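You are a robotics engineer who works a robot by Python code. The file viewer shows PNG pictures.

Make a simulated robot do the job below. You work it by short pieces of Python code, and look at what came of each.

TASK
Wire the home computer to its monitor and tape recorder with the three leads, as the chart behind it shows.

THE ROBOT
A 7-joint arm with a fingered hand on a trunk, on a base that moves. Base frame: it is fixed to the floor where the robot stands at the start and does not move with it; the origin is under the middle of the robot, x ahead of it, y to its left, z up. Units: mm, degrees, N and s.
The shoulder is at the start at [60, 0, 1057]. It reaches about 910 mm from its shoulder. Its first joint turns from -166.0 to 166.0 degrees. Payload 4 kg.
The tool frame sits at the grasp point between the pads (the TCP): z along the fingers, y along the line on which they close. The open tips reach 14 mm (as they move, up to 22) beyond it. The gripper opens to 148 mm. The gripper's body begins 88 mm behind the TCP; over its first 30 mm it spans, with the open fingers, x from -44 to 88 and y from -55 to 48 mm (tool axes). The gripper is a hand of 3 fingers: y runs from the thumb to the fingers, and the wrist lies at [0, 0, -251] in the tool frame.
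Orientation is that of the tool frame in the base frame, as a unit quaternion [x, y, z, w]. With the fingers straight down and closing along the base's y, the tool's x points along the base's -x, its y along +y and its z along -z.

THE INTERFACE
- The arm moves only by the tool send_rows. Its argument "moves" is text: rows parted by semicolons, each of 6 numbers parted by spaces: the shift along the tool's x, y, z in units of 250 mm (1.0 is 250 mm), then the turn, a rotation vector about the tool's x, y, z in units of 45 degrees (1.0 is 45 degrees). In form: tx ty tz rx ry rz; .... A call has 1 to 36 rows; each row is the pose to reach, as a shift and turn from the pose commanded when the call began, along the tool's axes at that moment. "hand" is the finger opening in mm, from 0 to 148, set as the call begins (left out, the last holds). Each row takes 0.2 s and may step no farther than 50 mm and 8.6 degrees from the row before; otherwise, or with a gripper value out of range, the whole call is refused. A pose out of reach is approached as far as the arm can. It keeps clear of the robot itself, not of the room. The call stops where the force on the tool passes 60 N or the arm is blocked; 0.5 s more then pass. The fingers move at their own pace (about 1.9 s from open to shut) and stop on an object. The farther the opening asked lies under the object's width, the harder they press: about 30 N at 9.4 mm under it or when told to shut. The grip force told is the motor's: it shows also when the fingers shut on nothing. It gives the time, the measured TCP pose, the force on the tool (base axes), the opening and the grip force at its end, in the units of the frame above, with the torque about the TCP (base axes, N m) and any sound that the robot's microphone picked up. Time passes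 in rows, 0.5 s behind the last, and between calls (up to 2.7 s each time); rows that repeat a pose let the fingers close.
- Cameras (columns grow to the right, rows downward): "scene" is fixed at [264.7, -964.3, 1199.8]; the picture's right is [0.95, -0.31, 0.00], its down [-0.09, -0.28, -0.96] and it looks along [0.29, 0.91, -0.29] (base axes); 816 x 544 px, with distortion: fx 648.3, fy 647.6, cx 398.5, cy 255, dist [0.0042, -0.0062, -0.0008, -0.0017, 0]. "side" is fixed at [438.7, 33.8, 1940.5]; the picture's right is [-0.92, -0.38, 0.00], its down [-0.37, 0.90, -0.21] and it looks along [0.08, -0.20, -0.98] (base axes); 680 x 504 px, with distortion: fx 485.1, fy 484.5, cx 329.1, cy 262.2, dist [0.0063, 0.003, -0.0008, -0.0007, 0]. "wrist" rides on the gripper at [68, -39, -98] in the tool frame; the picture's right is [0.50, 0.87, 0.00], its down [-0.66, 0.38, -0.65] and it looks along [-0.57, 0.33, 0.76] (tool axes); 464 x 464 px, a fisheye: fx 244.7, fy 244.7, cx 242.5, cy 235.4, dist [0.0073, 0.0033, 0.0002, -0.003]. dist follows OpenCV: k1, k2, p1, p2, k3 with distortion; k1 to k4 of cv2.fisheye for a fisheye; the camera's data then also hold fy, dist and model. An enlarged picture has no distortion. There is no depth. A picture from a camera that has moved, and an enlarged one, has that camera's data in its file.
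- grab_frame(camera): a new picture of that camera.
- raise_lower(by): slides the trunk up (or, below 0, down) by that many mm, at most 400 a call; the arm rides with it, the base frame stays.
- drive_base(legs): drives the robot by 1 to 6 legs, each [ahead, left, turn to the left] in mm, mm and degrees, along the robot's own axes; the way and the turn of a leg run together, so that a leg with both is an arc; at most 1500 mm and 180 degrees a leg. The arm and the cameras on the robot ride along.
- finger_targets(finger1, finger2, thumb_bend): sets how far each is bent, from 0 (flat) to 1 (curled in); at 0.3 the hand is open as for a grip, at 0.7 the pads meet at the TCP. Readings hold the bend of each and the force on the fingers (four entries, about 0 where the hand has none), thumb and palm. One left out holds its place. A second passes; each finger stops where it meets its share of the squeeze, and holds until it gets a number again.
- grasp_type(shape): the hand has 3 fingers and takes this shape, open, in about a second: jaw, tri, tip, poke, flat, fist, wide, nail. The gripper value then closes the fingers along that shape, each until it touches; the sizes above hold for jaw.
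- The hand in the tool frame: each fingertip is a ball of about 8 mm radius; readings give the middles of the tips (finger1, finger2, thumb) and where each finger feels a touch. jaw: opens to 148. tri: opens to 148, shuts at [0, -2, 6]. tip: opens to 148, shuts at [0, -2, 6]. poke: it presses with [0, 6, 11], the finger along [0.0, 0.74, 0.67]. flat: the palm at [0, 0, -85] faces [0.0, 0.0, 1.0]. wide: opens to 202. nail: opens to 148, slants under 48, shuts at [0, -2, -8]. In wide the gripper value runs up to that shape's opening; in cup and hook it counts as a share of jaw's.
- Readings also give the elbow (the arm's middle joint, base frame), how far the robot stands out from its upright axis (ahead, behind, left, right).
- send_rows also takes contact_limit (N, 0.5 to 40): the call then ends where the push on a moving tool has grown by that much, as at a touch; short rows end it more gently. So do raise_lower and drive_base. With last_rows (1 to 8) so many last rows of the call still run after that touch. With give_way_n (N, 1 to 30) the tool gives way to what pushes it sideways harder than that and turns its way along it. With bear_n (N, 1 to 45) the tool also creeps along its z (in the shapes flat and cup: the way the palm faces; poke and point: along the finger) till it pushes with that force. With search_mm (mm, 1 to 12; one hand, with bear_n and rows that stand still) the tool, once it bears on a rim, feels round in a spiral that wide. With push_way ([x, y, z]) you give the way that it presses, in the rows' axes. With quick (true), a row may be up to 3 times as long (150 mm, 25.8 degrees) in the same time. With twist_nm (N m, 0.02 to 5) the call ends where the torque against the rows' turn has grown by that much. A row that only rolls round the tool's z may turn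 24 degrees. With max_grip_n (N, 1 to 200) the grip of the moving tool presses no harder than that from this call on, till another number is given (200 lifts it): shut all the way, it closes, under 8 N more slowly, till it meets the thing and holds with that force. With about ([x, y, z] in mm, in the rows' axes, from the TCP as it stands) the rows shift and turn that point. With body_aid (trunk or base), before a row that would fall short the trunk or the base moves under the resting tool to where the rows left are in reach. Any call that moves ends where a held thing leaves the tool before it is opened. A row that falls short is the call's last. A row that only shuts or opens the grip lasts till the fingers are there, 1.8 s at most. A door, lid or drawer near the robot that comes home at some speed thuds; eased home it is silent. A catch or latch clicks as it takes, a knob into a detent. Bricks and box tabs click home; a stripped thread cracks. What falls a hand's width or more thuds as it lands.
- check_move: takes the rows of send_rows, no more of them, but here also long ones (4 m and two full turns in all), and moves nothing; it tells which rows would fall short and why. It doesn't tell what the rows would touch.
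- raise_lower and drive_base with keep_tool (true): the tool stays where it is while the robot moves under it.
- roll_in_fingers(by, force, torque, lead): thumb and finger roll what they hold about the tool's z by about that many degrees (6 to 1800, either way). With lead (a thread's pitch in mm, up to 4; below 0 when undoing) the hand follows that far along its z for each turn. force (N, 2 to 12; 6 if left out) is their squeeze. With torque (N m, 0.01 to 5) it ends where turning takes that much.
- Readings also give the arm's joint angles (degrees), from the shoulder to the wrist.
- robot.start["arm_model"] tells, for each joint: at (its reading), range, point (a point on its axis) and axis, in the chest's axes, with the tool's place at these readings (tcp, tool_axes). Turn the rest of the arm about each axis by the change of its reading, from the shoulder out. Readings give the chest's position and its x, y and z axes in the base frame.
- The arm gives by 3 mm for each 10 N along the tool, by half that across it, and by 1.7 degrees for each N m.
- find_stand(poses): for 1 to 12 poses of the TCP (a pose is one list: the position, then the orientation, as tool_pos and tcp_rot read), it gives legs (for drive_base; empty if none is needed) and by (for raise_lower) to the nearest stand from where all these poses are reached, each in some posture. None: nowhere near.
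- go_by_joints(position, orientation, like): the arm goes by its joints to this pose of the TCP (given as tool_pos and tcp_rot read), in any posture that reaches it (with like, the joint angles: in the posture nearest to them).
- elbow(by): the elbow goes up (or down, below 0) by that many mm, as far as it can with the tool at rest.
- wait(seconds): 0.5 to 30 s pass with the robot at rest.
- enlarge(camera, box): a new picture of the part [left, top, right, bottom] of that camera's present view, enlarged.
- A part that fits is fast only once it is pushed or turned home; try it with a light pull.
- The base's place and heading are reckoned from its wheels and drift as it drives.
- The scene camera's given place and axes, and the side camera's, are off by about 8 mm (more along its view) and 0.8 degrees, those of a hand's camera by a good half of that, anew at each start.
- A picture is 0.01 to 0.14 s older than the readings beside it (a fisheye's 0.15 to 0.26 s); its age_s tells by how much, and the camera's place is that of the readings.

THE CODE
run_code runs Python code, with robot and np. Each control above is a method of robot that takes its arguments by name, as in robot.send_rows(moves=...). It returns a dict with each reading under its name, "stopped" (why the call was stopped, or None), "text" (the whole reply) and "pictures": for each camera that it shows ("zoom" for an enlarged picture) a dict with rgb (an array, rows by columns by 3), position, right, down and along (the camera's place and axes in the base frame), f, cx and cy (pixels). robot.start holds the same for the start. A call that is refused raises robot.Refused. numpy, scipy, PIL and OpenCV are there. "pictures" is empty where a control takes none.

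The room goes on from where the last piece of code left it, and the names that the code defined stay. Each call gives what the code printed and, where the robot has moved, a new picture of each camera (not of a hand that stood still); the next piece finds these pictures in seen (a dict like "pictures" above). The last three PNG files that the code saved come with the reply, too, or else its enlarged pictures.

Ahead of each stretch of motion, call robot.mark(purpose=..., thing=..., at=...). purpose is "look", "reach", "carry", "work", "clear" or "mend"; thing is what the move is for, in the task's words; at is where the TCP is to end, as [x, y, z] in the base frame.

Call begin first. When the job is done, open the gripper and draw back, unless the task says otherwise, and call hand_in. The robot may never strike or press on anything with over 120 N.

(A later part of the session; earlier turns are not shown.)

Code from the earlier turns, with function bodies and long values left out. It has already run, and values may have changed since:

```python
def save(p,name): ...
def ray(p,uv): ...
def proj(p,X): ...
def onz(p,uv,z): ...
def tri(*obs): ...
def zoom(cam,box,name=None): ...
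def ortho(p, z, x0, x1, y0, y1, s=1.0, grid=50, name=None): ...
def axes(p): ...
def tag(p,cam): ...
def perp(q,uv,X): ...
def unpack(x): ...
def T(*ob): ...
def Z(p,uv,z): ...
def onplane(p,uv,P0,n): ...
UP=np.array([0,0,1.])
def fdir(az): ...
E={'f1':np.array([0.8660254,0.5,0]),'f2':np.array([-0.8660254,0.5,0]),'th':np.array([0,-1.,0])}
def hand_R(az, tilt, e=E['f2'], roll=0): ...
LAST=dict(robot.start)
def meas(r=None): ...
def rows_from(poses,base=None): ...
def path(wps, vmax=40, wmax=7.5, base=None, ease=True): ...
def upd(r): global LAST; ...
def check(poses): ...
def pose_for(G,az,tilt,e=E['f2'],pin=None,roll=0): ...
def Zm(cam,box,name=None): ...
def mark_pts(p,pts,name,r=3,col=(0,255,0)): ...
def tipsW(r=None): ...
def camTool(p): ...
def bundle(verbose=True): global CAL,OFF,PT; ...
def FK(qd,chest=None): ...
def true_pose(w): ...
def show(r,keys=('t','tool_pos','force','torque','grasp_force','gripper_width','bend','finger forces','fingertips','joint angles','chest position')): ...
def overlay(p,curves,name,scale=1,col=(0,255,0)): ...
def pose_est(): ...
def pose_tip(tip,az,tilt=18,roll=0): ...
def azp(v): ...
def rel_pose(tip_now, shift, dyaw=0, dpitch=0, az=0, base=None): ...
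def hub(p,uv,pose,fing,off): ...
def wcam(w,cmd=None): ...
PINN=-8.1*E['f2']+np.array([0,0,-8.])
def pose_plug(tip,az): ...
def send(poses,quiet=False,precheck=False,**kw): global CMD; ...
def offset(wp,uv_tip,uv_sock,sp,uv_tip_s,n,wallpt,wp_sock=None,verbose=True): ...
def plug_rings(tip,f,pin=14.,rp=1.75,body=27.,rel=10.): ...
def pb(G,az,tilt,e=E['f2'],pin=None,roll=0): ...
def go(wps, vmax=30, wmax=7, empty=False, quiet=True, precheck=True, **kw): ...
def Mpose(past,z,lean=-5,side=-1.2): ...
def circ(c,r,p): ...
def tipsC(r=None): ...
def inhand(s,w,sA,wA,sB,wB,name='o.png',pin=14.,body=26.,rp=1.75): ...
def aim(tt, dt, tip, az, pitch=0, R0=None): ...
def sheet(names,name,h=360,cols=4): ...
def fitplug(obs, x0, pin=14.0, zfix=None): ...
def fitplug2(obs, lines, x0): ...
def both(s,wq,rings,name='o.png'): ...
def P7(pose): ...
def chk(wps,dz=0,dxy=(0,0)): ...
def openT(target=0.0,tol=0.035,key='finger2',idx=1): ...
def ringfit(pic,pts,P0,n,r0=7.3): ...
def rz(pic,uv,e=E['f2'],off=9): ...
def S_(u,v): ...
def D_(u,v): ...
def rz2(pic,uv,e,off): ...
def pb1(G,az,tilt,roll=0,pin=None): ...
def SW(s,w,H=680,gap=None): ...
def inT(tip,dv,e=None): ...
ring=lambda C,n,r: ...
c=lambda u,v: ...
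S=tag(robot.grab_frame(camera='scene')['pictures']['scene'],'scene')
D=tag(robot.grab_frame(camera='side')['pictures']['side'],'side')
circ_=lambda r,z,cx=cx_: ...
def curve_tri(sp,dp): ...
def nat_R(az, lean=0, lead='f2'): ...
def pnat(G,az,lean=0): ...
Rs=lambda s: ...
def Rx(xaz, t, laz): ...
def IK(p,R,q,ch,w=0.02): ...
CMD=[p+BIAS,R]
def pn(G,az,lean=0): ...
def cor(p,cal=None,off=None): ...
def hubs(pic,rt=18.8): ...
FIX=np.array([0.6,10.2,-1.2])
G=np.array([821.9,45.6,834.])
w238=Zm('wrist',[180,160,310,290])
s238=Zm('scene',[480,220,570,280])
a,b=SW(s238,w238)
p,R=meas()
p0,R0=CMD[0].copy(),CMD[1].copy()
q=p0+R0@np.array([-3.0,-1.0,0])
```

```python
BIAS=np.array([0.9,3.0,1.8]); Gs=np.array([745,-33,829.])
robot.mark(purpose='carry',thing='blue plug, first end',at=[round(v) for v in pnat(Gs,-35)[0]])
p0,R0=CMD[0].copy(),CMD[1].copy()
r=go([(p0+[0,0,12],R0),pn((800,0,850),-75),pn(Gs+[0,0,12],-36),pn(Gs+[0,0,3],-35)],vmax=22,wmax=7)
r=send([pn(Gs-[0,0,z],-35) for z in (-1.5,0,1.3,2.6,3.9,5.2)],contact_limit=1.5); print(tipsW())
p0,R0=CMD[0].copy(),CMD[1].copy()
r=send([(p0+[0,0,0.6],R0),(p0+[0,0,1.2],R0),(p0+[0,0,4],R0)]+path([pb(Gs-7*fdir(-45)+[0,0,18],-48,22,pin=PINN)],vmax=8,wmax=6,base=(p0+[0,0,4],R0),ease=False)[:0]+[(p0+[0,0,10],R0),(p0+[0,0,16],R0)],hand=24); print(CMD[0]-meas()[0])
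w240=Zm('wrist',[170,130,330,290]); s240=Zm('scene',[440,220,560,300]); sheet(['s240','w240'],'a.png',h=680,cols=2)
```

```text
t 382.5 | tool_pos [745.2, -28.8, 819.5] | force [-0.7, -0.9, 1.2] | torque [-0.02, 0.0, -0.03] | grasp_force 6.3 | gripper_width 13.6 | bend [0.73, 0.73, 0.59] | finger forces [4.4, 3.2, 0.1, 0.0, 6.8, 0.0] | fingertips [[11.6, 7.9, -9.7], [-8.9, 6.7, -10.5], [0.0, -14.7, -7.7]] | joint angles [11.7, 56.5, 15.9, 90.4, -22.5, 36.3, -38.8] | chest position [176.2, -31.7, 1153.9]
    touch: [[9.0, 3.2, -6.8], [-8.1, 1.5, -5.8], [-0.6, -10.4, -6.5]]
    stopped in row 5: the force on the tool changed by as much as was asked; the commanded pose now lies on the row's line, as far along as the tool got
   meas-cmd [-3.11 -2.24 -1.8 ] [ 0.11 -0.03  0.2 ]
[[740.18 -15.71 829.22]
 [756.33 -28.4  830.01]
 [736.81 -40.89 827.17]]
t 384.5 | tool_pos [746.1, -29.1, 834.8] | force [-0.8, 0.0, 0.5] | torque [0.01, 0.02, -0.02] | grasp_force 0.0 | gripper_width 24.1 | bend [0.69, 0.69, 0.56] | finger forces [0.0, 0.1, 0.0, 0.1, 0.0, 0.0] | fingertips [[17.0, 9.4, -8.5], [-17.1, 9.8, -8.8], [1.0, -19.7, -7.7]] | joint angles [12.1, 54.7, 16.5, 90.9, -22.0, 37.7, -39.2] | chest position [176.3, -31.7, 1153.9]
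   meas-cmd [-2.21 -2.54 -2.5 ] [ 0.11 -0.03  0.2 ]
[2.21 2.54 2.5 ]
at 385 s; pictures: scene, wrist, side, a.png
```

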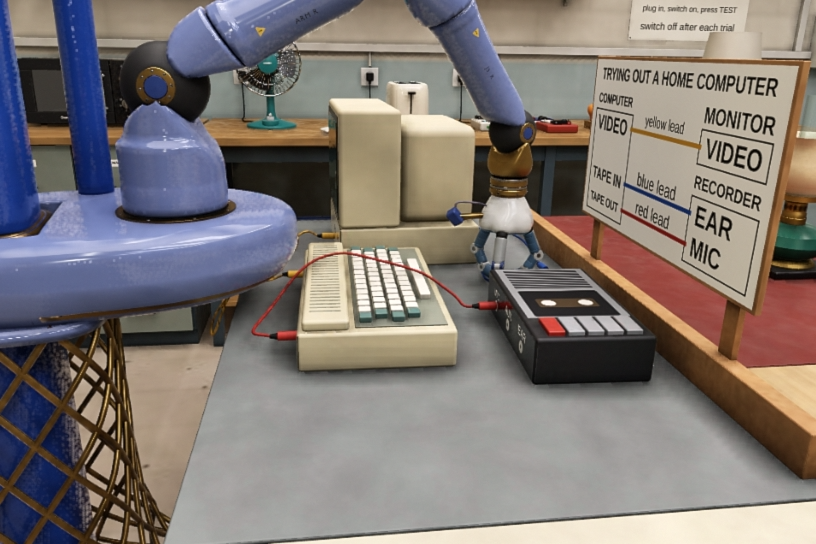

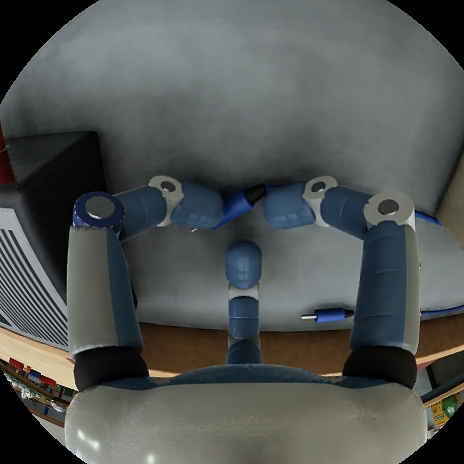

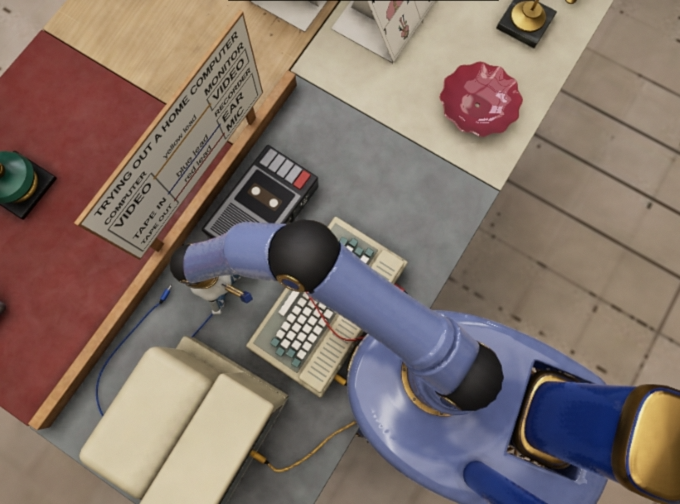

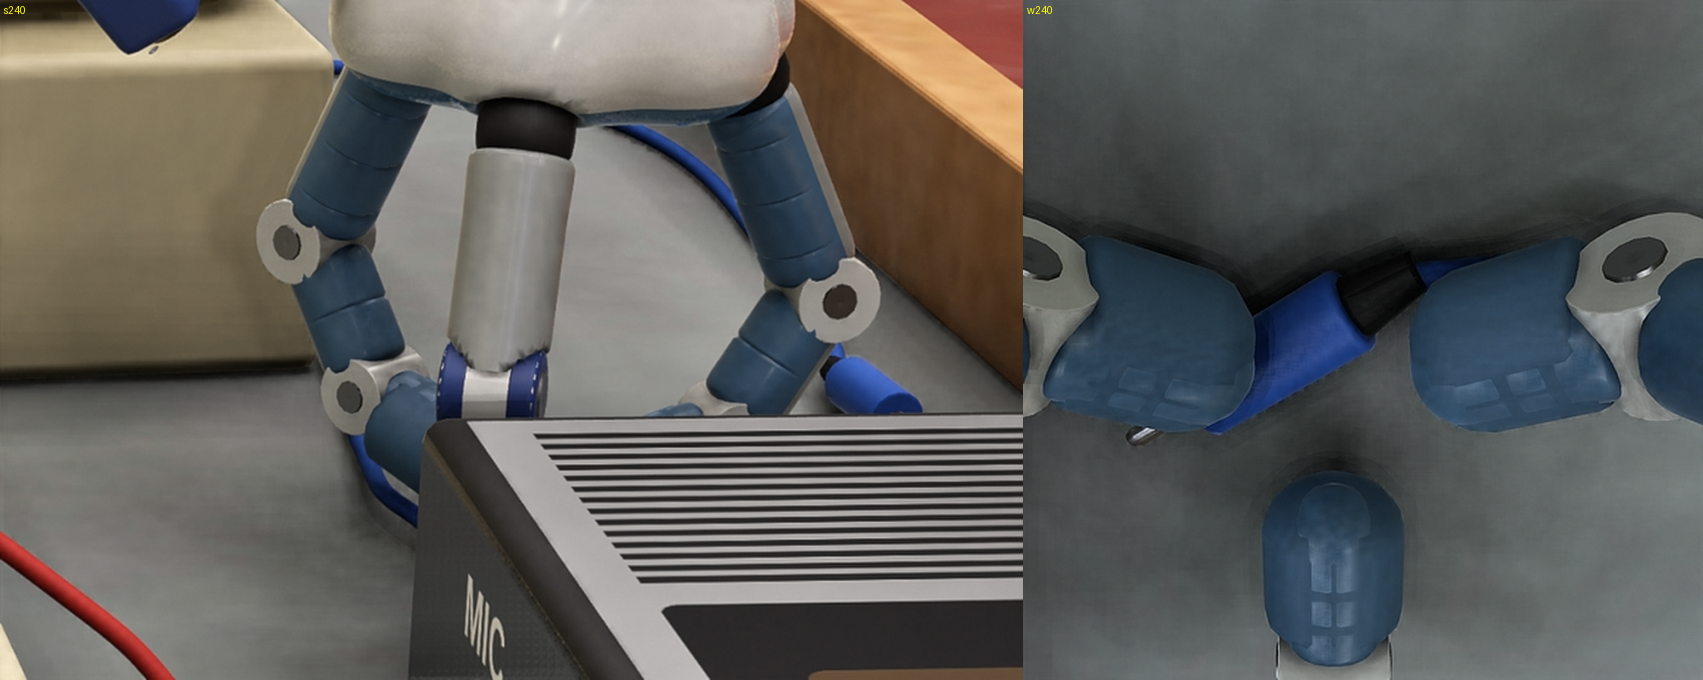

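```python
a,b=SW(s240,w240)
P_=[Z(*b(*u),826.2) for u in [(1128,440),(1347,311),(1418,271)]]; print(P_,azp(P_[0]-P_[2]),np.linalg.norm(P_[0]-P_[2]))
tipB=P_[0]; azB=azp(P_[0]-P_[2])[0]
Wf=seen['wrist']|{'cam':'wrist'}
print('rec corner',Z(Wf,(98,133),820),'far wall',Z(Wf,(140,345),820))
for az_ in (azB,azB+8):
    G=tipB-34*fdir(azB); G[2]=829.6
    p,R=pose_for(G,az_,28,pin=PINN)
    print(az_,'G',G,'wrist',np.round(p-251*R[:,2]),'cam',np.round(p+R@[88,-55,-110]),'T knuckle',np.round(p+R@(68*E['f2']+[0,0,-40])),'Q',np.round(p+R@(68*E['th']+[0,0,-40])))
```

```text
[array([757.5, -60.8, 826.2]), array([738. , -26.6, 826.2]), array([732.8, -17. , 826.2])] (np.float64(-60.58), np.float64(0.0)) 50.28449065069668
rec corner [ 692.1 -100.1  820. ] far wall [ 937.  -175.3  820. ]
-60.58 G [740.8  -31.18 829.6 ] wrist [ 688.   62. 1048.] cam [673.  82. 875.] T knuckle [766. -77. 894.] Q [671. -27. 846.]
-52.58 G [740.8  -31.18 829.6 ] wrist [ 676.   54. 1048.] cam [658.  72. 875.] T knuckle [772. -73. 894.] Q [671. -37. 846.]
at 385 s; pictures: none, as the robot has not moved
```

```python
s241=Zm('scene',[330,280,560,390]); im=overlay(s241,[],None)
print(D['rgb'].shape)
sheet(['s241'],'a.png',h=600,cols=1)
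# keys and case corner from earlier unobstructed pictures
print('keys',[T((S,s_),(D,d_)) for s_,d_ in [((419,311),(343,238)),((358,313),(378,250))]], [Z(D,u,881) for u in [(342,237),(357,240),(366,248),(378,249)]])
print('case top corner',T((S,(456,330)),(D,(337,216))),T((S,(298,335)),(D,(408,261))))
EARr=np.array([643.4,-297.6,841.2])+FIX; nR=fdir(-12.7)
for t in (33,28,24):
    for back in (36,20):
        p,R=pose_for(EARr-back*nR+[0,0,3.5],-8,t,pin=PINN)
        c=p+R@np.array([68,-39,-98.]); print(t,back,'cam',np.round(c),'P knuckle',np.round(p+R@(55*E['f1']+[0,0,-39])))
```

```text
(504, 680, 3)
keys [(array([ 524.2, -229.2,  880.3]), array([0.9, 0.9])), (array([ 441.8, -231.3,  887.3]), array([2.1, 2.1]))] [array([ 526.3, -230.1,  881. ]), array([ 492.2, -236.4,  881. ]), array([ 466.5, -226.6,  881. ]), array([ 440.6, -234.6,  881. ])]
case top corner (array([ 557.3, -275.6,  870.1]), array([0.6, 0.6])) (array([ 367.9, -237.2,  869.2]), array([0.2, 0.2]))
33 36 cam [ 502. -264.  881.] P knuckle [ 583. -228.  859.]
33 20 cam [ 518. -268.  881.] P knuckle [ 598. -231.  859.]
28 36 cam [ 506. -265.  890.] P knuckle [ 584. -228.  862.]
28 20 cam [ 521. -268.  890.] P knuckle [ 600. -231.  862.]
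24 36 cam [ 509. -265.  897.] P knuckle [ 585. -228.  864.]
24 20 cam [ 525. -269.  897.] P knuckle [ 601. -232.  864.]
at 385 s; pictures: a.png
```

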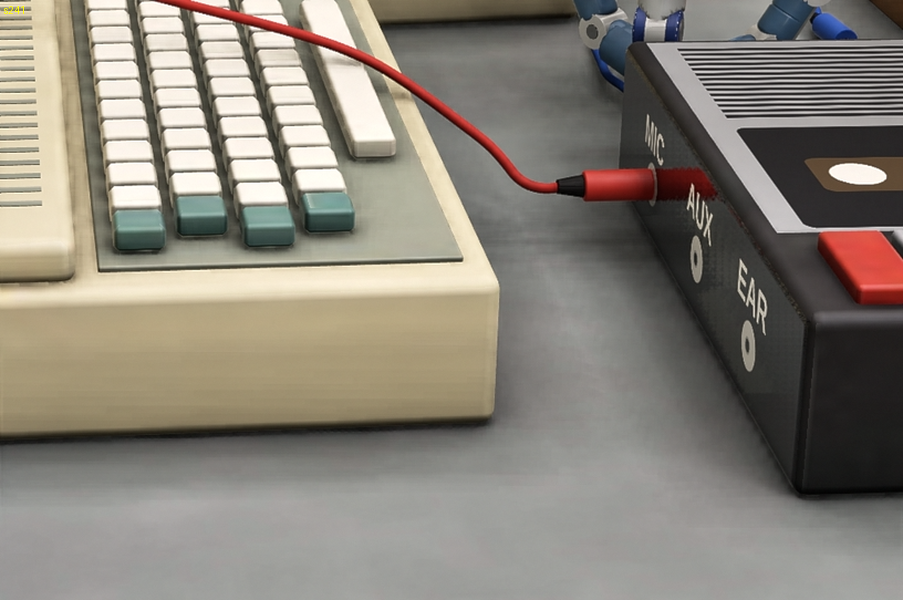

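```python
BIAS=np.array([2.0,2.6,2.3]); azh=-57; f=fdir(azB)
G=tipB-(14+20.5)*f; G[2]=834.
robot.mark(purpose='reach',thing='blue plug, first end',at=[round(v) for v in pose_for(G-[0,0,4],azh,24,pin=PINN)[0]])
r=go([pb(G+[0,0,13],azh,22,pin=PINN),pb(G,azh,24,pin=PINN)],vmax=10,wmax=8,empty=True); print(CMD[0]-meas()[0]); tw=tipsW(); mid=(tw[0]+tw[2])/2; print(tw,(tipB-mid)@f-14,(tipB-mid)@np.cross(UP,f))
w242=Zm('wrist',[180,150,310,280]); overlay(w242,plug_rings(tipB,f),'o.png',scale=1.4)
```

```text
[1.86 0.52 0.79]
[[753.51 -17.94 835.22]
 [754.38 -49.73 847.52]
 [725.57 -35.87 834.21]] 24.345262793890484 -1.0084109035555882
at 387 s; pictures: scene, wrist, side, o.png
```

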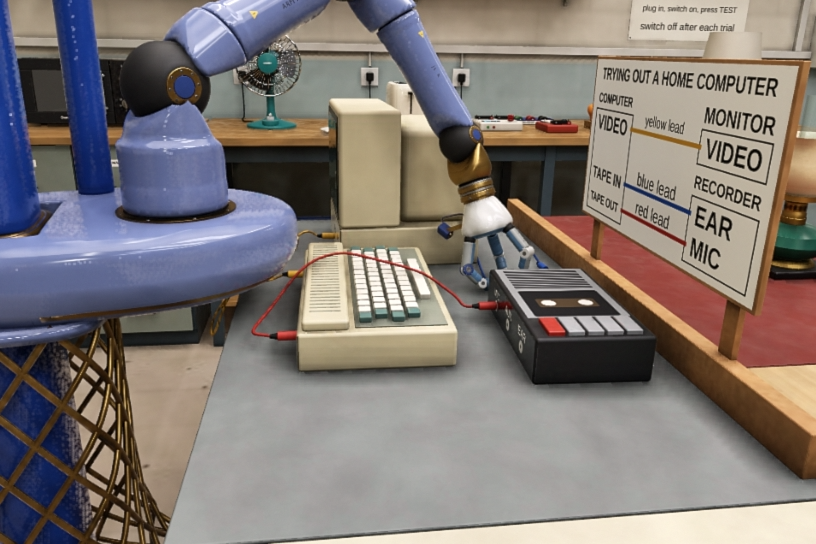

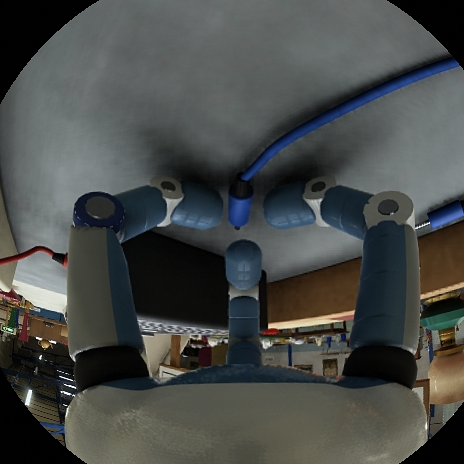

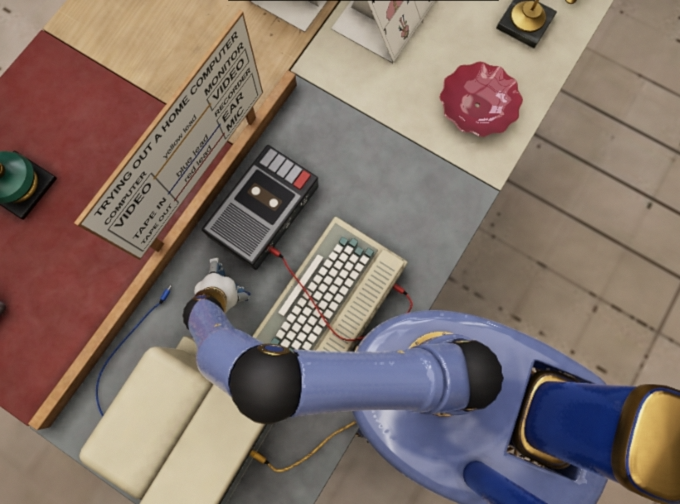

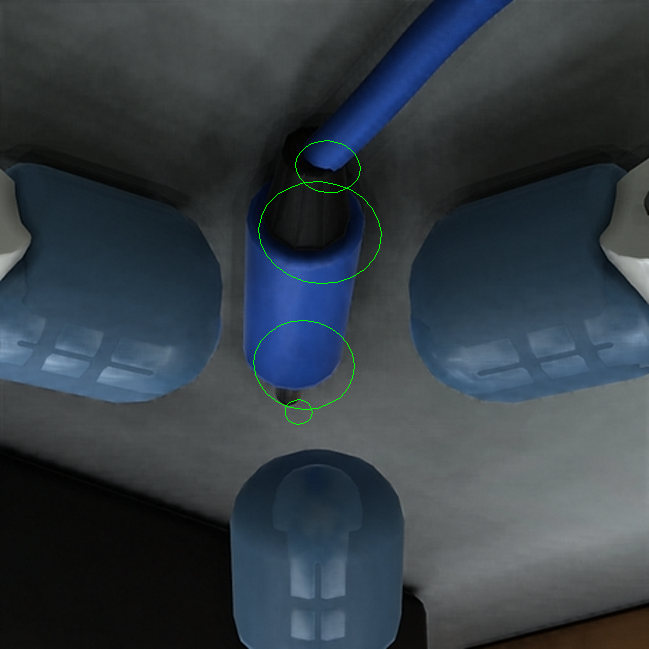

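```python
print(LAST['elbow'])
for z in (824,826):
    P_=[Z(w242,(u/1.4,v/1.4),z) for u,v in [(284,396),(292,344),(304,214)]]; print(P_,azp(P_[0]-P_[2]),np.linalg.norm(P_[1]-P_[2]),(P_[1]-mid)@f,(P_[2]-mid)@f,((P_[2]*.75+P_[1]*.25)-mid)@np.cross(UP,f))
```

```text
[505.7, 92.2, 1321.4]
[array([755.3, -60.7, 824. ]), array([748.9, -48.6, 824. ]), array([736.1, -26.1, 824. ])] (np.float64(-60.97), np.float64(0.0)) 25.88609665438184 23.49415813176283 -2.391756159261794 -2.5795147955505198
[array([753.2, -57.3, 826. ]), array([747.1, -45.6, 826. ]), array([734.7, -23.8, 826. ])] (np.float64(-61.09), np.float64(0.0)) 25.079872407968892 19.99685682838838 -5.082844648542702 -2.670339005154764
at 387 s; pictures: none, as the robot has not moved
```

```python
p0,R0=CMD[0].copy(),CMD[1].copy(); lf=np.cross(UP,f); q=p0+1.3*f-2.3*lf
r=send([(q-[0,0,z],R0) for z in (0.8,2.3,3.6,4.9,6.2,7.5,8.8)],contact_limit=2.5); print(tipsW())
dn=list(np.round(CMD[1].T@np.array([0,0,-1.]),4))
r=send([tuple(CMD)]*4,hand=0,max_grip_n=8,bear_n=3,push_way=dn); print(tipsW())
w243=Zm('wrist',[190,160,300,270]); sheet(['w243'],'a.png',h=600,cols=1)
```

```text
t 388.9 | tool_pos [745.3, -43.4, 826.0] | force [-0.3, 1.1, 2.4] | torque [0.0, 0.07, -0.01] | grasp_force 0.0 | gripper_width 23.7 | bend [0.69, 0.69, 0.57] | finger forces [0.6, 0.0, 0.1, 0.1, 1.3, 0.0] | fingertips [[17.0, 9.4, -8.5], [-17.1, 9.8, -8.8], [1.0, -19.7, -7.7]] | joint angles [-26.1, 55.1, -22.6, 102.7, -14.3, 17.0, 24.8] | chest position [176.2, -31.6, 1153.9]
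    touch: [[21.3, 7.1, -0.7], -, [5.3, -22.7, -0.6]]
    stopped in row 7: the force on the tool changed by as much as was asked; the commanded pose now lies on the row's line, as far along as the tool got
   meas-cmd [-1.69 -4.05 -2.3 ] [0.11 0.1  0.23]
[[752.31 -23.74 829.72]
 [753.18 -55.53 842.02]
 [724.37 -41.67 828.71]]
t 390.5 | tool_pos [743.9, -42.0, 825.5] | force [0.7, -1.1, 2.1] | torque [-0.02, -0.01, 0.01] | grasp_force 7.8 | gripper_width 12.7 | bend [0.73, 0.73, 0.6] | finger forces [4.9, 7.8, 0.1, 0.0, 6.2, 0.1] | fingertips [[11.0, 6.7, -9.1], [-11.1, 6.8, -8.8], [0.1, -14.4, -8.5]] | joint angles [-26.3, 55.2, -22.7, 102.7, -14.3, 16.8, 24.9] | chest position [176.2, -31.7, 1153.9]
    mean force: [0.31, -0.35, 2.63]
    touch: [[9.0, -0.4, -3.0], [-6.5, 4.5, -2.9], [3.2, -9.3, -3.9]]
   meas-cmd [-2.  -2.6 -2.3] [0. 0. 0.]
[[748.24 -28.   831.32]
 [748.76 -48.79 838.81]
 [727.98 -40.35 830.33]]
at 391 s; pictures: scene, wrist, side, a.png
```

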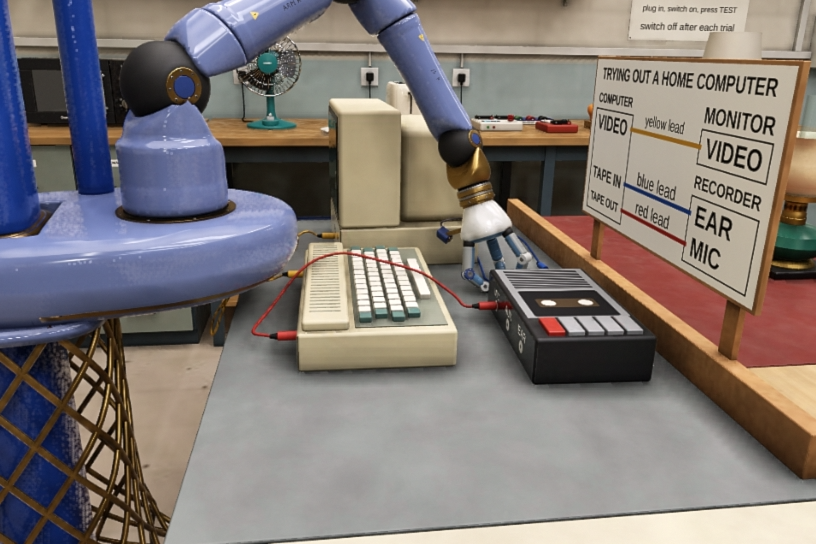

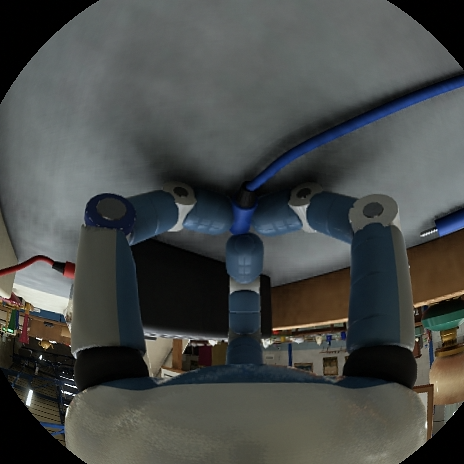

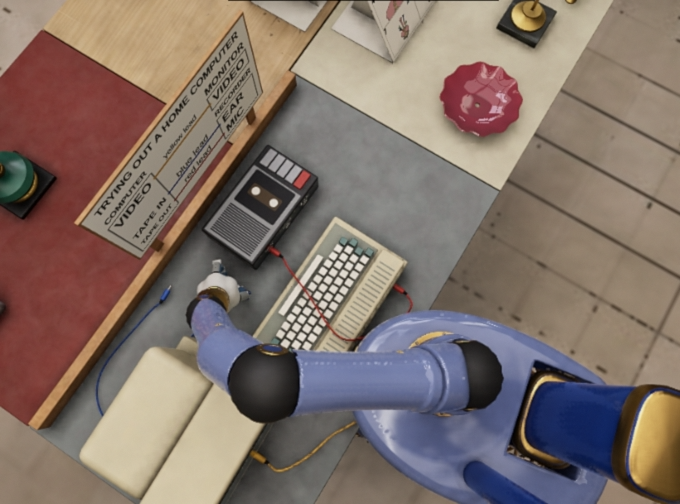

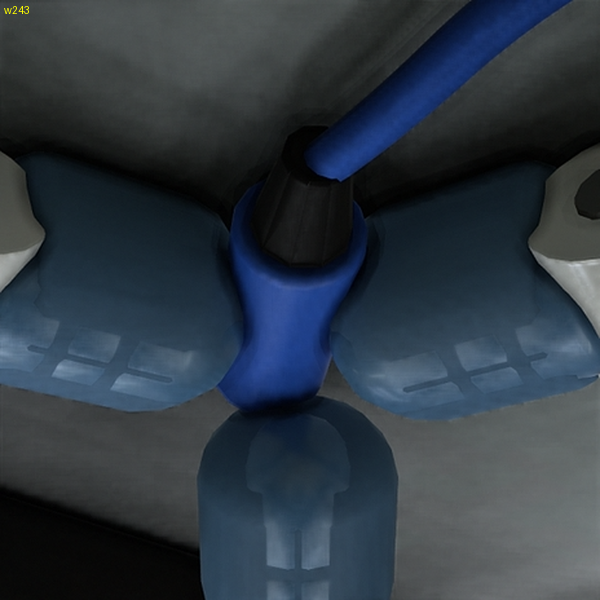

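```python
robot.mark(purpose='carry',thing='blue plug to recorder EAR',at=[630,-285,912])
r=upd(robot.finger_targets(finger2=0.0)); show(r)
p0,R0=CMD[0].copy(),CMD[1].copy(); BIAS=np.array([1.8,2.5,2.3])
Gh=EARr-39*nR+[0,0,72]
wps=[(p0+[0,0,14],R0),pb((728,-50,905),-50,24,pin=PINN),pb((672,-150,945),-30,24,pin=PINN),pb(Gh+[6,22,18],-10,24,pin=PINN),pb(Gh,-8,24,pin=PINN)]
r=go(wps,vmax=24,wmax=6); show(r); print(CMD[0]-meas()[0],LAST['elbow'])
r=openT(); show(r)
s244=Zm('scene',[460,255,580,335]); w244=Zm('wrist',[170,110,330,270]); sheet(['s244','w244'],'a.png',h=680,cols=2)
```

```text
t 391.9 | tool_pos [744.0, -41.8, 824.1] | force [0.0, 0.7, 0.5] | torque [0.0, 0.01, 0.01] | grasp_force 5.7 | gripper_width 7.9 | bend [0.73, 0.61, 0.6] | finger forces [5.6, 0.1, 0.1, 0.1, 6.2, 0.0] | fingertips [[10.5, 7.0, -9.4], [-24.9, 15.7, -2.5], [-0.3, -12.6, -8.4]] | joint angles [-26.2, 55.3, -22.7, 102.7, -14.3, 16.8, 24.9] | chest position [176.4, -31.6, 1153.9]
    mean force: [-0.02, -0.17, 0.72]
    touch: [[7.7, 2.1, -5.0], -, [3.9, -7.9, -4.5]]
t 395.7 | tool_pos [614.6, -281.3, 906.1] | force [-0.9, -0.1, -0.3] | torque [-0.04, -0.02, -0.05] | grasp_force 6.0 | gripper_width 7.8 | bend [0.73, 0.58, 0.6] | finger forces [5.8, 0.0, 0.0, 0.1, 6.0, 0.1] | fingertips [[10.5, 7.0, -9.4], [-29.0, 16.9, -1.5], [-0.3, -12.6, -8.4]] | joint angles [66.3, 35.7, 29.1, 126.0, -52.0, 3.1, -44.7] | chest position [176.3, -32.0, 1153.9]
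    touch: [[8.6, 1.0, -4.7], -, [5.0, -7.8, -5.5]]
[3.7  3.49 4.19] [340.4, -226.9, 1411.3]
t 405.6 | tool_pos [614.6, -281.0, 906.4] | force [0.2, 0.3, 0.2] | torque [-0.02, 0.03, -0.02] | grasp_force 5.7 | gripper_width 6.7 | bend [0.73, 0.09, 1.0] | finger forces [5.3, 0.1, 0.0, 0.0, 5.1, 0.1] | fingertips [[10.5, 7.0, -9.4], [-92.0, 52.8, -8.8], [0.1, -12.1, -9.9]] | joint angles [66.1, 35.5, 28.9, 126.0, -51.9, 3.0, -44.6] | chest position [176.3, -31.8, 1153.9]
    mean force: [0.06, -0.05, 0.02]
    touch: [[7.7, 1.3, -5.7], -, [3.5, -8.5, -7.1]]
at 406 s; pictures: scene, wrist, side, a.png
```

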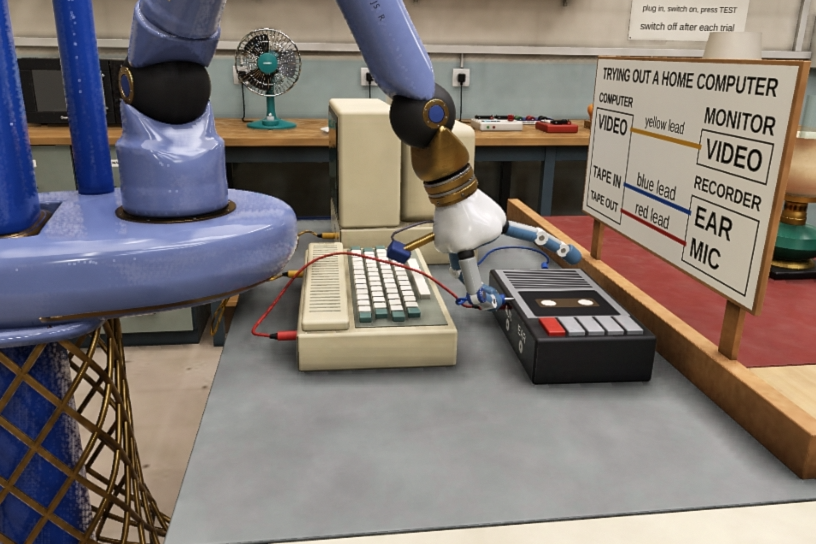

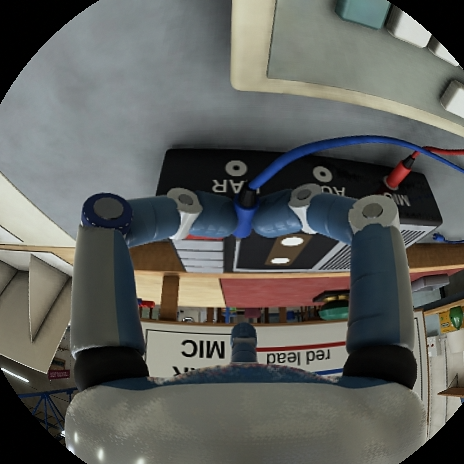

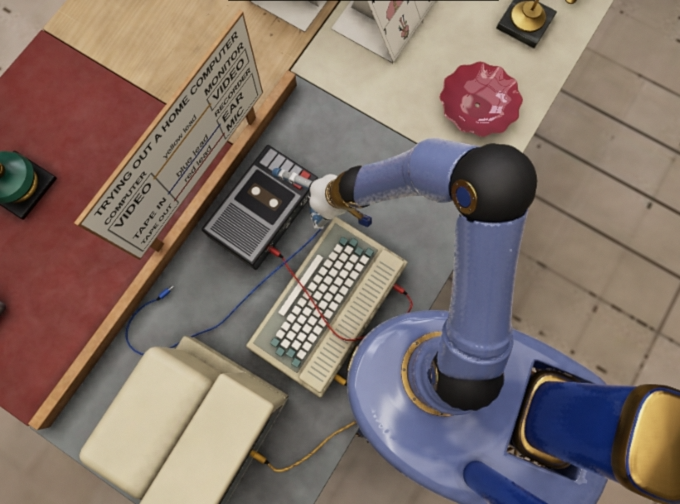

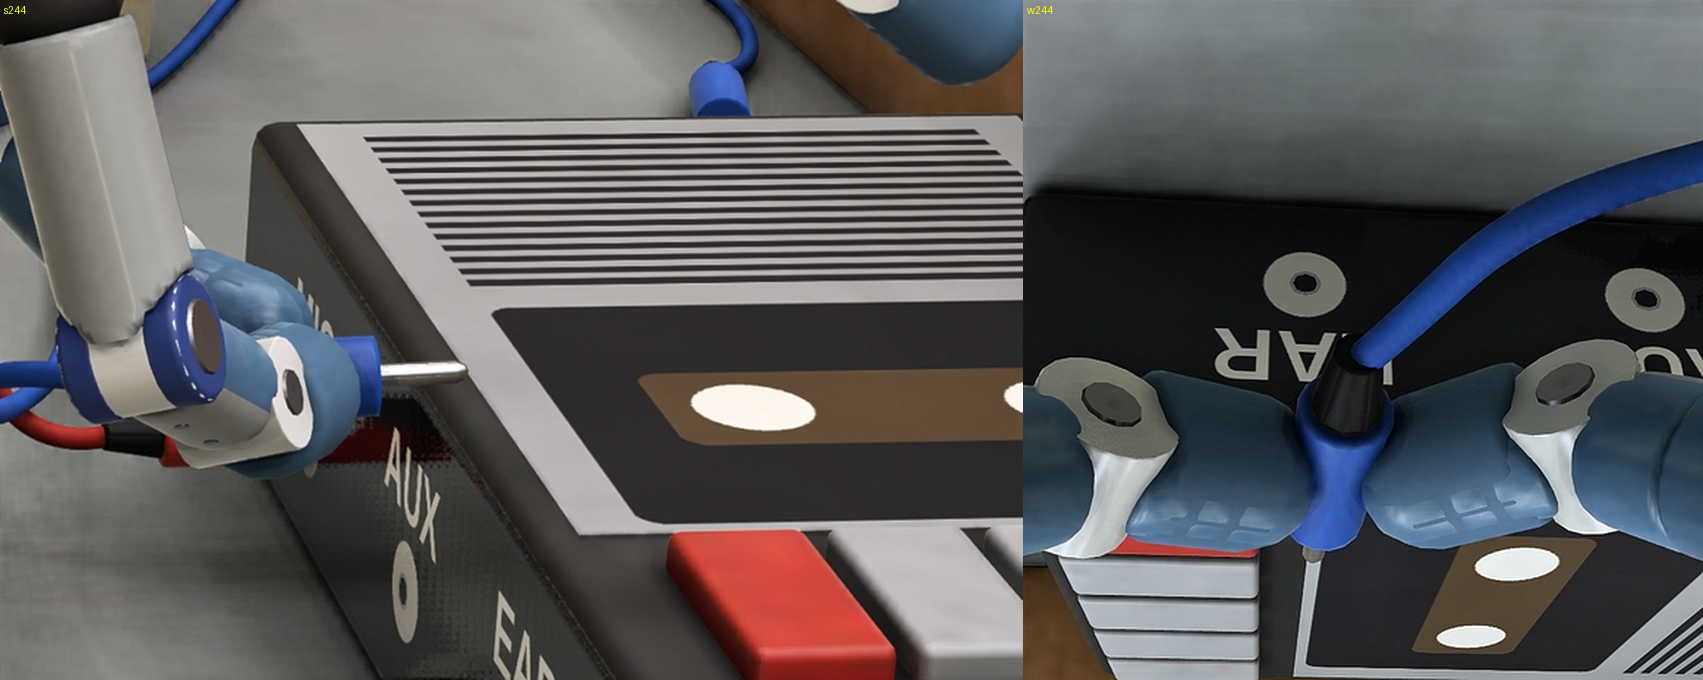

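```python
s245=Zm('scene',[490,305,565,355]); sheet(['s245'],'b.png',h=680,cols=1)
a,b=SW(s244,w244)
tip,dv,res=fitplug2([a(469,372)+(0,),b(1311,557)+(0,),a(374,376)+(14,),b(1345,430)+(41,),b(1355,352)+(51,)],[b(1325,520)+(1,)],[640,-287,912,-12,0]); print(tip,azp(dv),res)
tt,dt=inT(tip,dv,E['f2'])
both(s244,w244,plug_rings(tip,dv),'o.png')
print('AUX',T(a(405,591),b(1646,298)))
```

```text
[ 629.98 -287.49  909.08] (np.float64(-14.11), np.float64(-2.33)) [ 0.2 -0.1  0.2 -0.2  0.3 -0.6  0.4  0.3  1.1 -0.9  0.1 -1.5  0.7  0.   0.9  0.7]
tip r,l,z [15.8 -4.2  4.2] rho 26.6 yaw -5.9 d 16.9 axis off mid [[-1.4 -2.   2.3]] mid l 0.4
AUX (array([ 655.6, -225.7,  845.4]), array([0.7, 0.7]))
at 406 s; pictures: b.png, o.png
```

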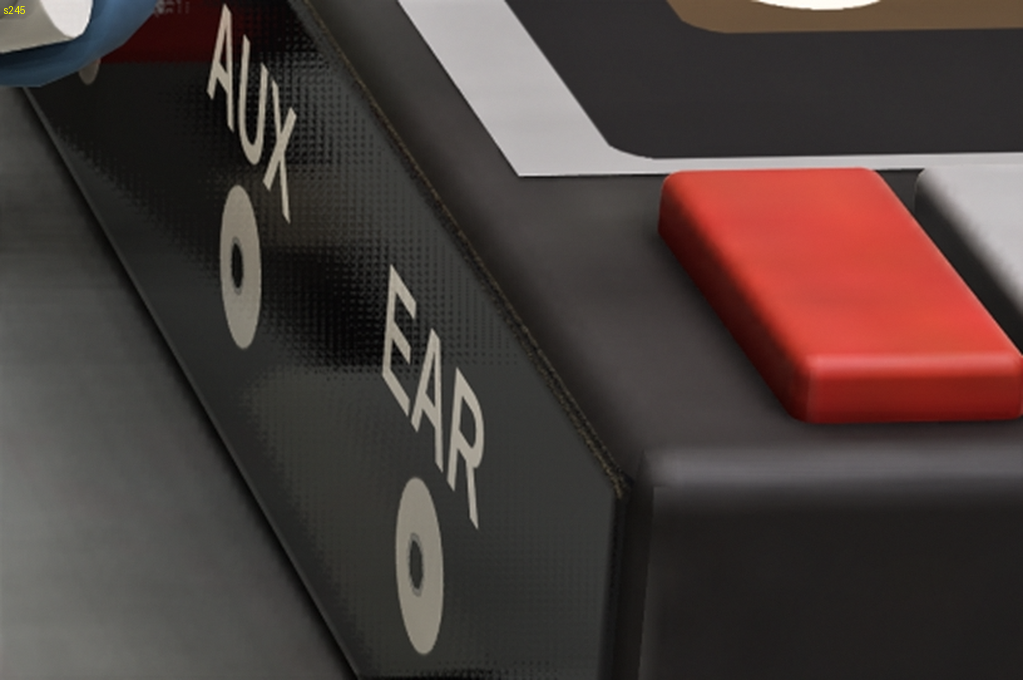

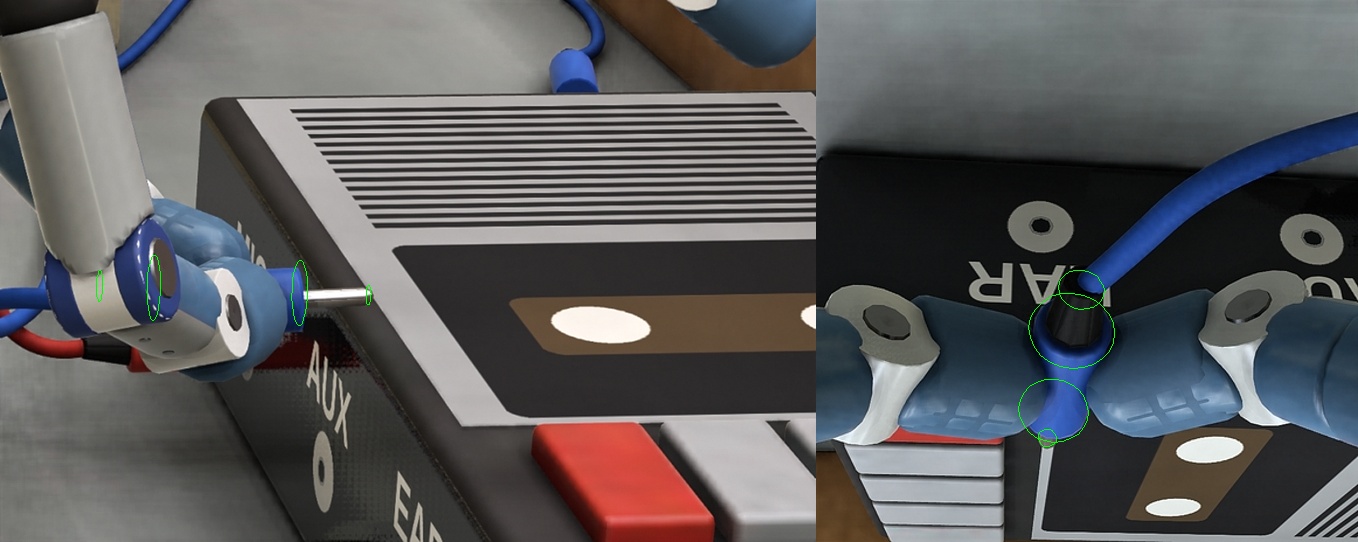

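```python
k5=s245['rgb'].shape[0]/680
Ee,e_=T((s245,(416*k5,566*k5)),b(1304,283)); Ax,e2=T((s245,(238*k5,266*k5)),b(1646,298)); print(Ee,e_,Ax,e2,azp(np.cross(Ax-Ee,UP)))
print('wall foot',Z(*b(1030,193),Ee[2]-21.2),Z(*b(1703,222),Ee[2]-21.2))
print('buttons left edge',Z(s245,(680*k5,171*k5),Ee[2]+46),Z(s245,(880*k5,168*k5),Ee[2]+46),Z(*b(1258,560),Ee[2]+46),Z(*b(1258,660),Ee[2]+46))
Wf=seen['wrist']|{'cam':'wrist'}; print('computer corner',Z(Wf,(232,90),Ee[2]+30),Z(Wf,(420,112),Ee[2]+30))
im=overlay(s244,[[h] for h in [meas()[0]+meas()[1]@(r_*E['th']+sg*9.3*np.cross([0,0,1.],E['th'])+[0,0,z_]) for r_,z_ in ((33,-12),(54,-39)) for sg in (1,-1)]],None,scale=680/542); im.save('a.png')
```

```text
[ 641.2 -291.9  845.3] [1.2 1.2] [ 655.5 -225.8  845.5] [0.7 0.7] (np.float64(-12.21), np.float64(0.0))
wall foot [ 632.9 -347.   824.1] [ 660.3 -210.4  824.1]
buttons left edge [ 652.5 -311.7  891.3] [ 670.5 -315.8  891.3] [ 670.9 -305.5  891.3] [ 736.  -319.7  891.3]
computer corner [ 558.9 -279.2  875.3] [ 570.6 -190.3  875.3]
at 406 s; pictures: a.png
```

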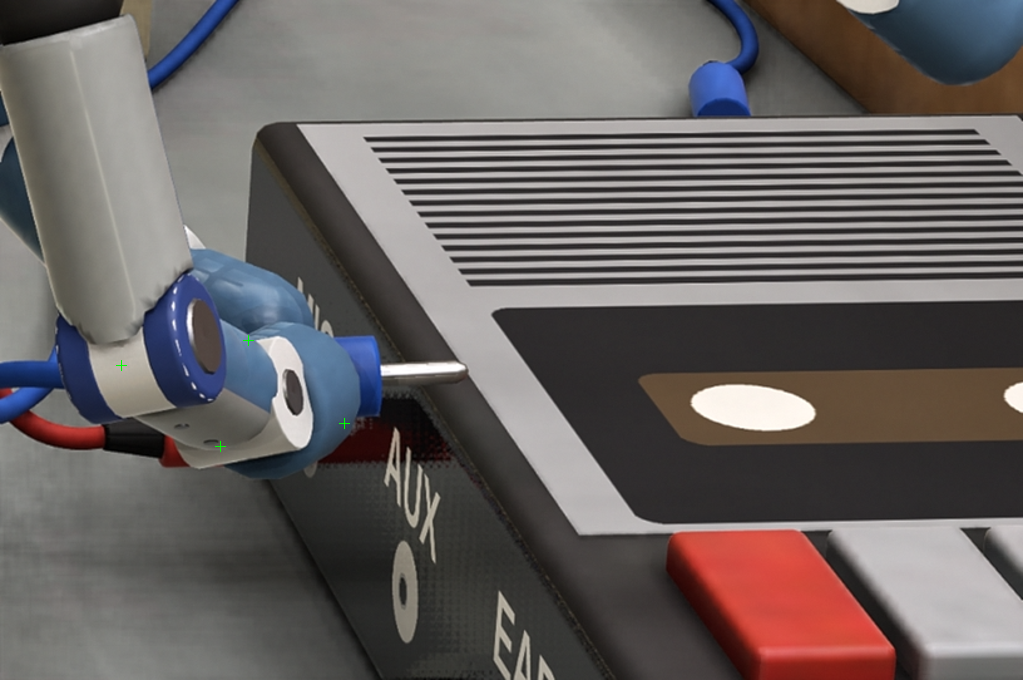

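View /workdir/runs/start0/a.png

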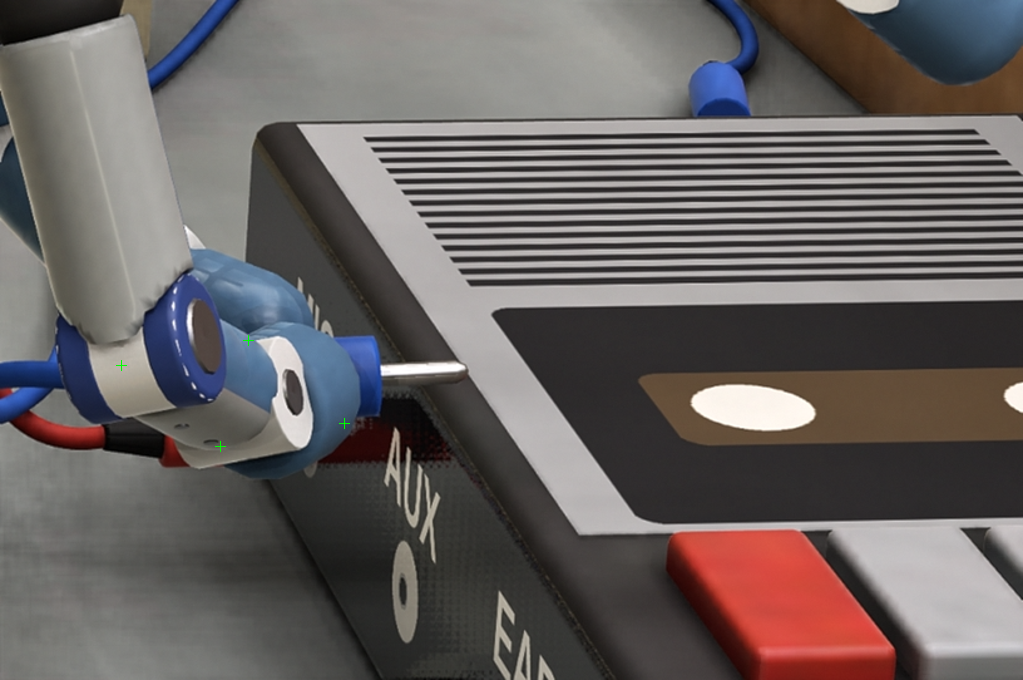

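```python
FIX=np.array([0.6,10.2,-1.2])+5.5*np.array([0.95,-0.31,0])
tip,dv,res=fitplug2([a(469,372)+(0,),b(1311,557)+(0,),a(374,376)+(14,),b(1345,428)+(40.5,)],[b(1325,520)+(1,)],[640,-287,912,-12,0]); print(tip,azp(dv),res)
tt,dt=inT(tip,dv,E['f2'])
Ee,e_=T((s245,(416*k5,566*k5)),b(1304,283)); Ax,e2=T((s245,(238*k5,266*k5)),b(1646,298)); print(Ee,e_,Ax,e2,azp(np.cross(Ax-Ee,UP)))
azR=-12.0; nR=fdir(azR); lR=np.cross(UP,nR)
both(s244,w244,plug_rings(tip,dv,body=26.5)+ring(Ee,nR,7.3)+ring(Ax,nR,7.3),'o.png')
print((Ee-tip)@nR,(Ee-tip)@lR,(Ee-tip)[2])
print('buttons left edge',[(Z(*b(*u),Ee[2]+46)-Ee)@lR for u in [(1258,560),(1258,660)]],[(Z(s245,(u*k5,v*k5),Ee[2]+46)-Ee)@lR for u,v in [(680,171),(880,168)]])
cc=Z(Wf,(232,90),Ee[2]+30); c2=Z(Wf,(330,97),Ee[2]+30); print('computer front wall',(cc-Ee)@nR,(cc-Ee)@lR,(c2-Ee)@nR,(c2-Ee)@lR)
```

```text
[ 635.37 -288.35  907.93] (np.float64(-14.64), np.float64(-1.09)) [-0.1 -0.2 -0.6  0.3  0.3  0.5 -0.   0.1  0.2 -0.   0.1 -0.   0.3]
tip r,l,z [20.3 -4.3  7.5] rho 25.3 yaw -6.4 d 22.3 axis off mid [[-2.  -1.2  3.8]] mid l 0.4
[ 645.9 -292.5  843.5] [0.5 0.5] [ 661.5 -224.3  842.7] [0.8 0.8] (np.float64(-12.88), np.float64(0.0))
11.159909160483458 -1.8698429186715768 -64.43477293305602
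buttons left edge [np.float64(-7.685418545640039), np.float64(-8.000848978735664)] [np.float64(-13.892583892091036), np.float64(-14.139787451298211)]
computer front wall -86.74652205274654 -5.045880671632647 -88.84205946584878 37.03806784737264
at 406 s; pictures: o.png
```

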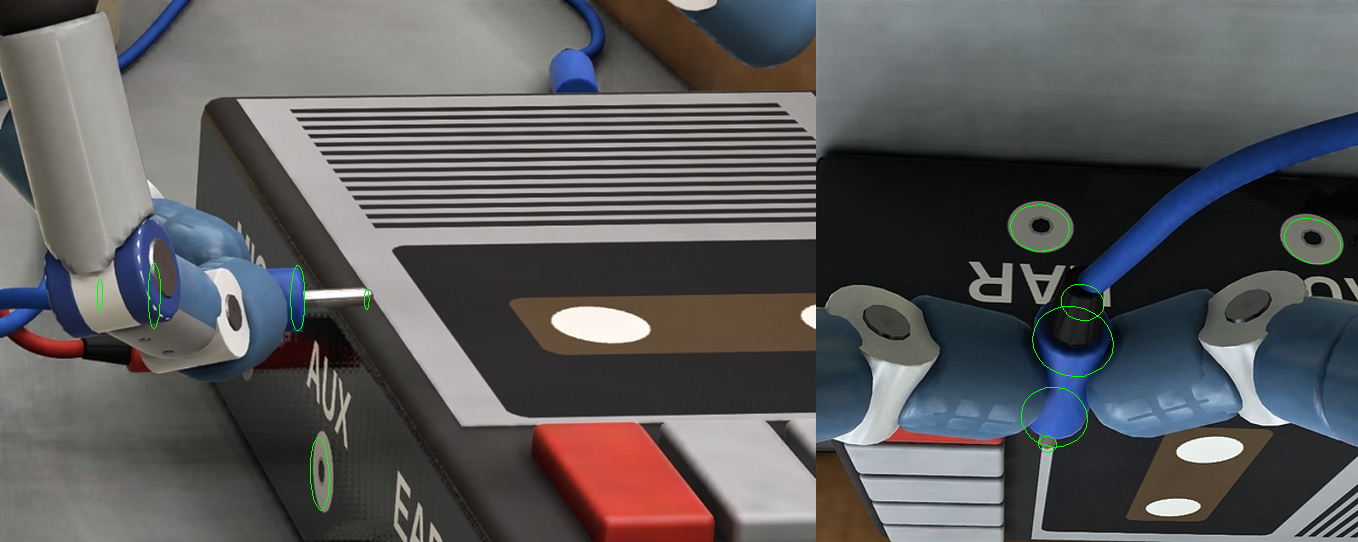

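```python
BIAS=CMD[0]-meas()[0]; azR=-12.3; nR=fdir(azR); lR=np.cross(UP,nR)
tg=aim(tt,dt,Ee-4.0*nR+[0,0,0.5],azR,1.2); w1=aim(tt,dt,Ee-6*nR+[0,0,42],azR,1.5)
robot.mark(purpose='carry',thing='blue plug to recorder EAR',at=[round(v) for v in tg[0]-BIAS])
r=send(path([w1,tg],vmax=5.0,wmax=3),contact_limit=4); print(CMD[0]-meas()[0]); print(tipsW(),(tipsW()[1]-Ee)@lR)
s246=Zm('scene',[490,320,550,360]); w246=Zm('wrist',[205,180,285,260]); sheet(['s246','w246'],'a.png',h=680,cols=2)
```

```text
t 409.1 | tool_pos [622.6, -285.9, 841.7] | force [0.7, 0.5, 0.1] | torque [-0.01, -0.03, -0.05] | grasp_force 6.1 | gripper_width 6.6 | bend [0.73, 0.09, 1.0] | finger forces [5.5, 0.0, 0.0, 0.0, 5.3, 0.1] | fingertips [[10.5, 7.0, -9.4], [-92.0, 52.8, -8.8], [0.1, -12.1, -9.9]] | joint angles [50.0, 44.0, 9.3, 123.5, -47.6, -12.7, -49.4] | chest position [176.3, -31.8, 1153.9]
    touch: [[7.5, 0.5, -5.6], -, [2.5, -8.2, -7.6]]
   meas-cmd [-2.12 -3.92 -3.78] [-0.08 -0.04  0.01]
[2.12 3.92 3.78]
[[ 614.61 -273.67  847.54]
 [ 713.1  -295.14  896.96]
 [ 611.68 -295.22  847.88]] 11.735046962449843
at 409 s; pictures: scene, wrist, side, a.png
```

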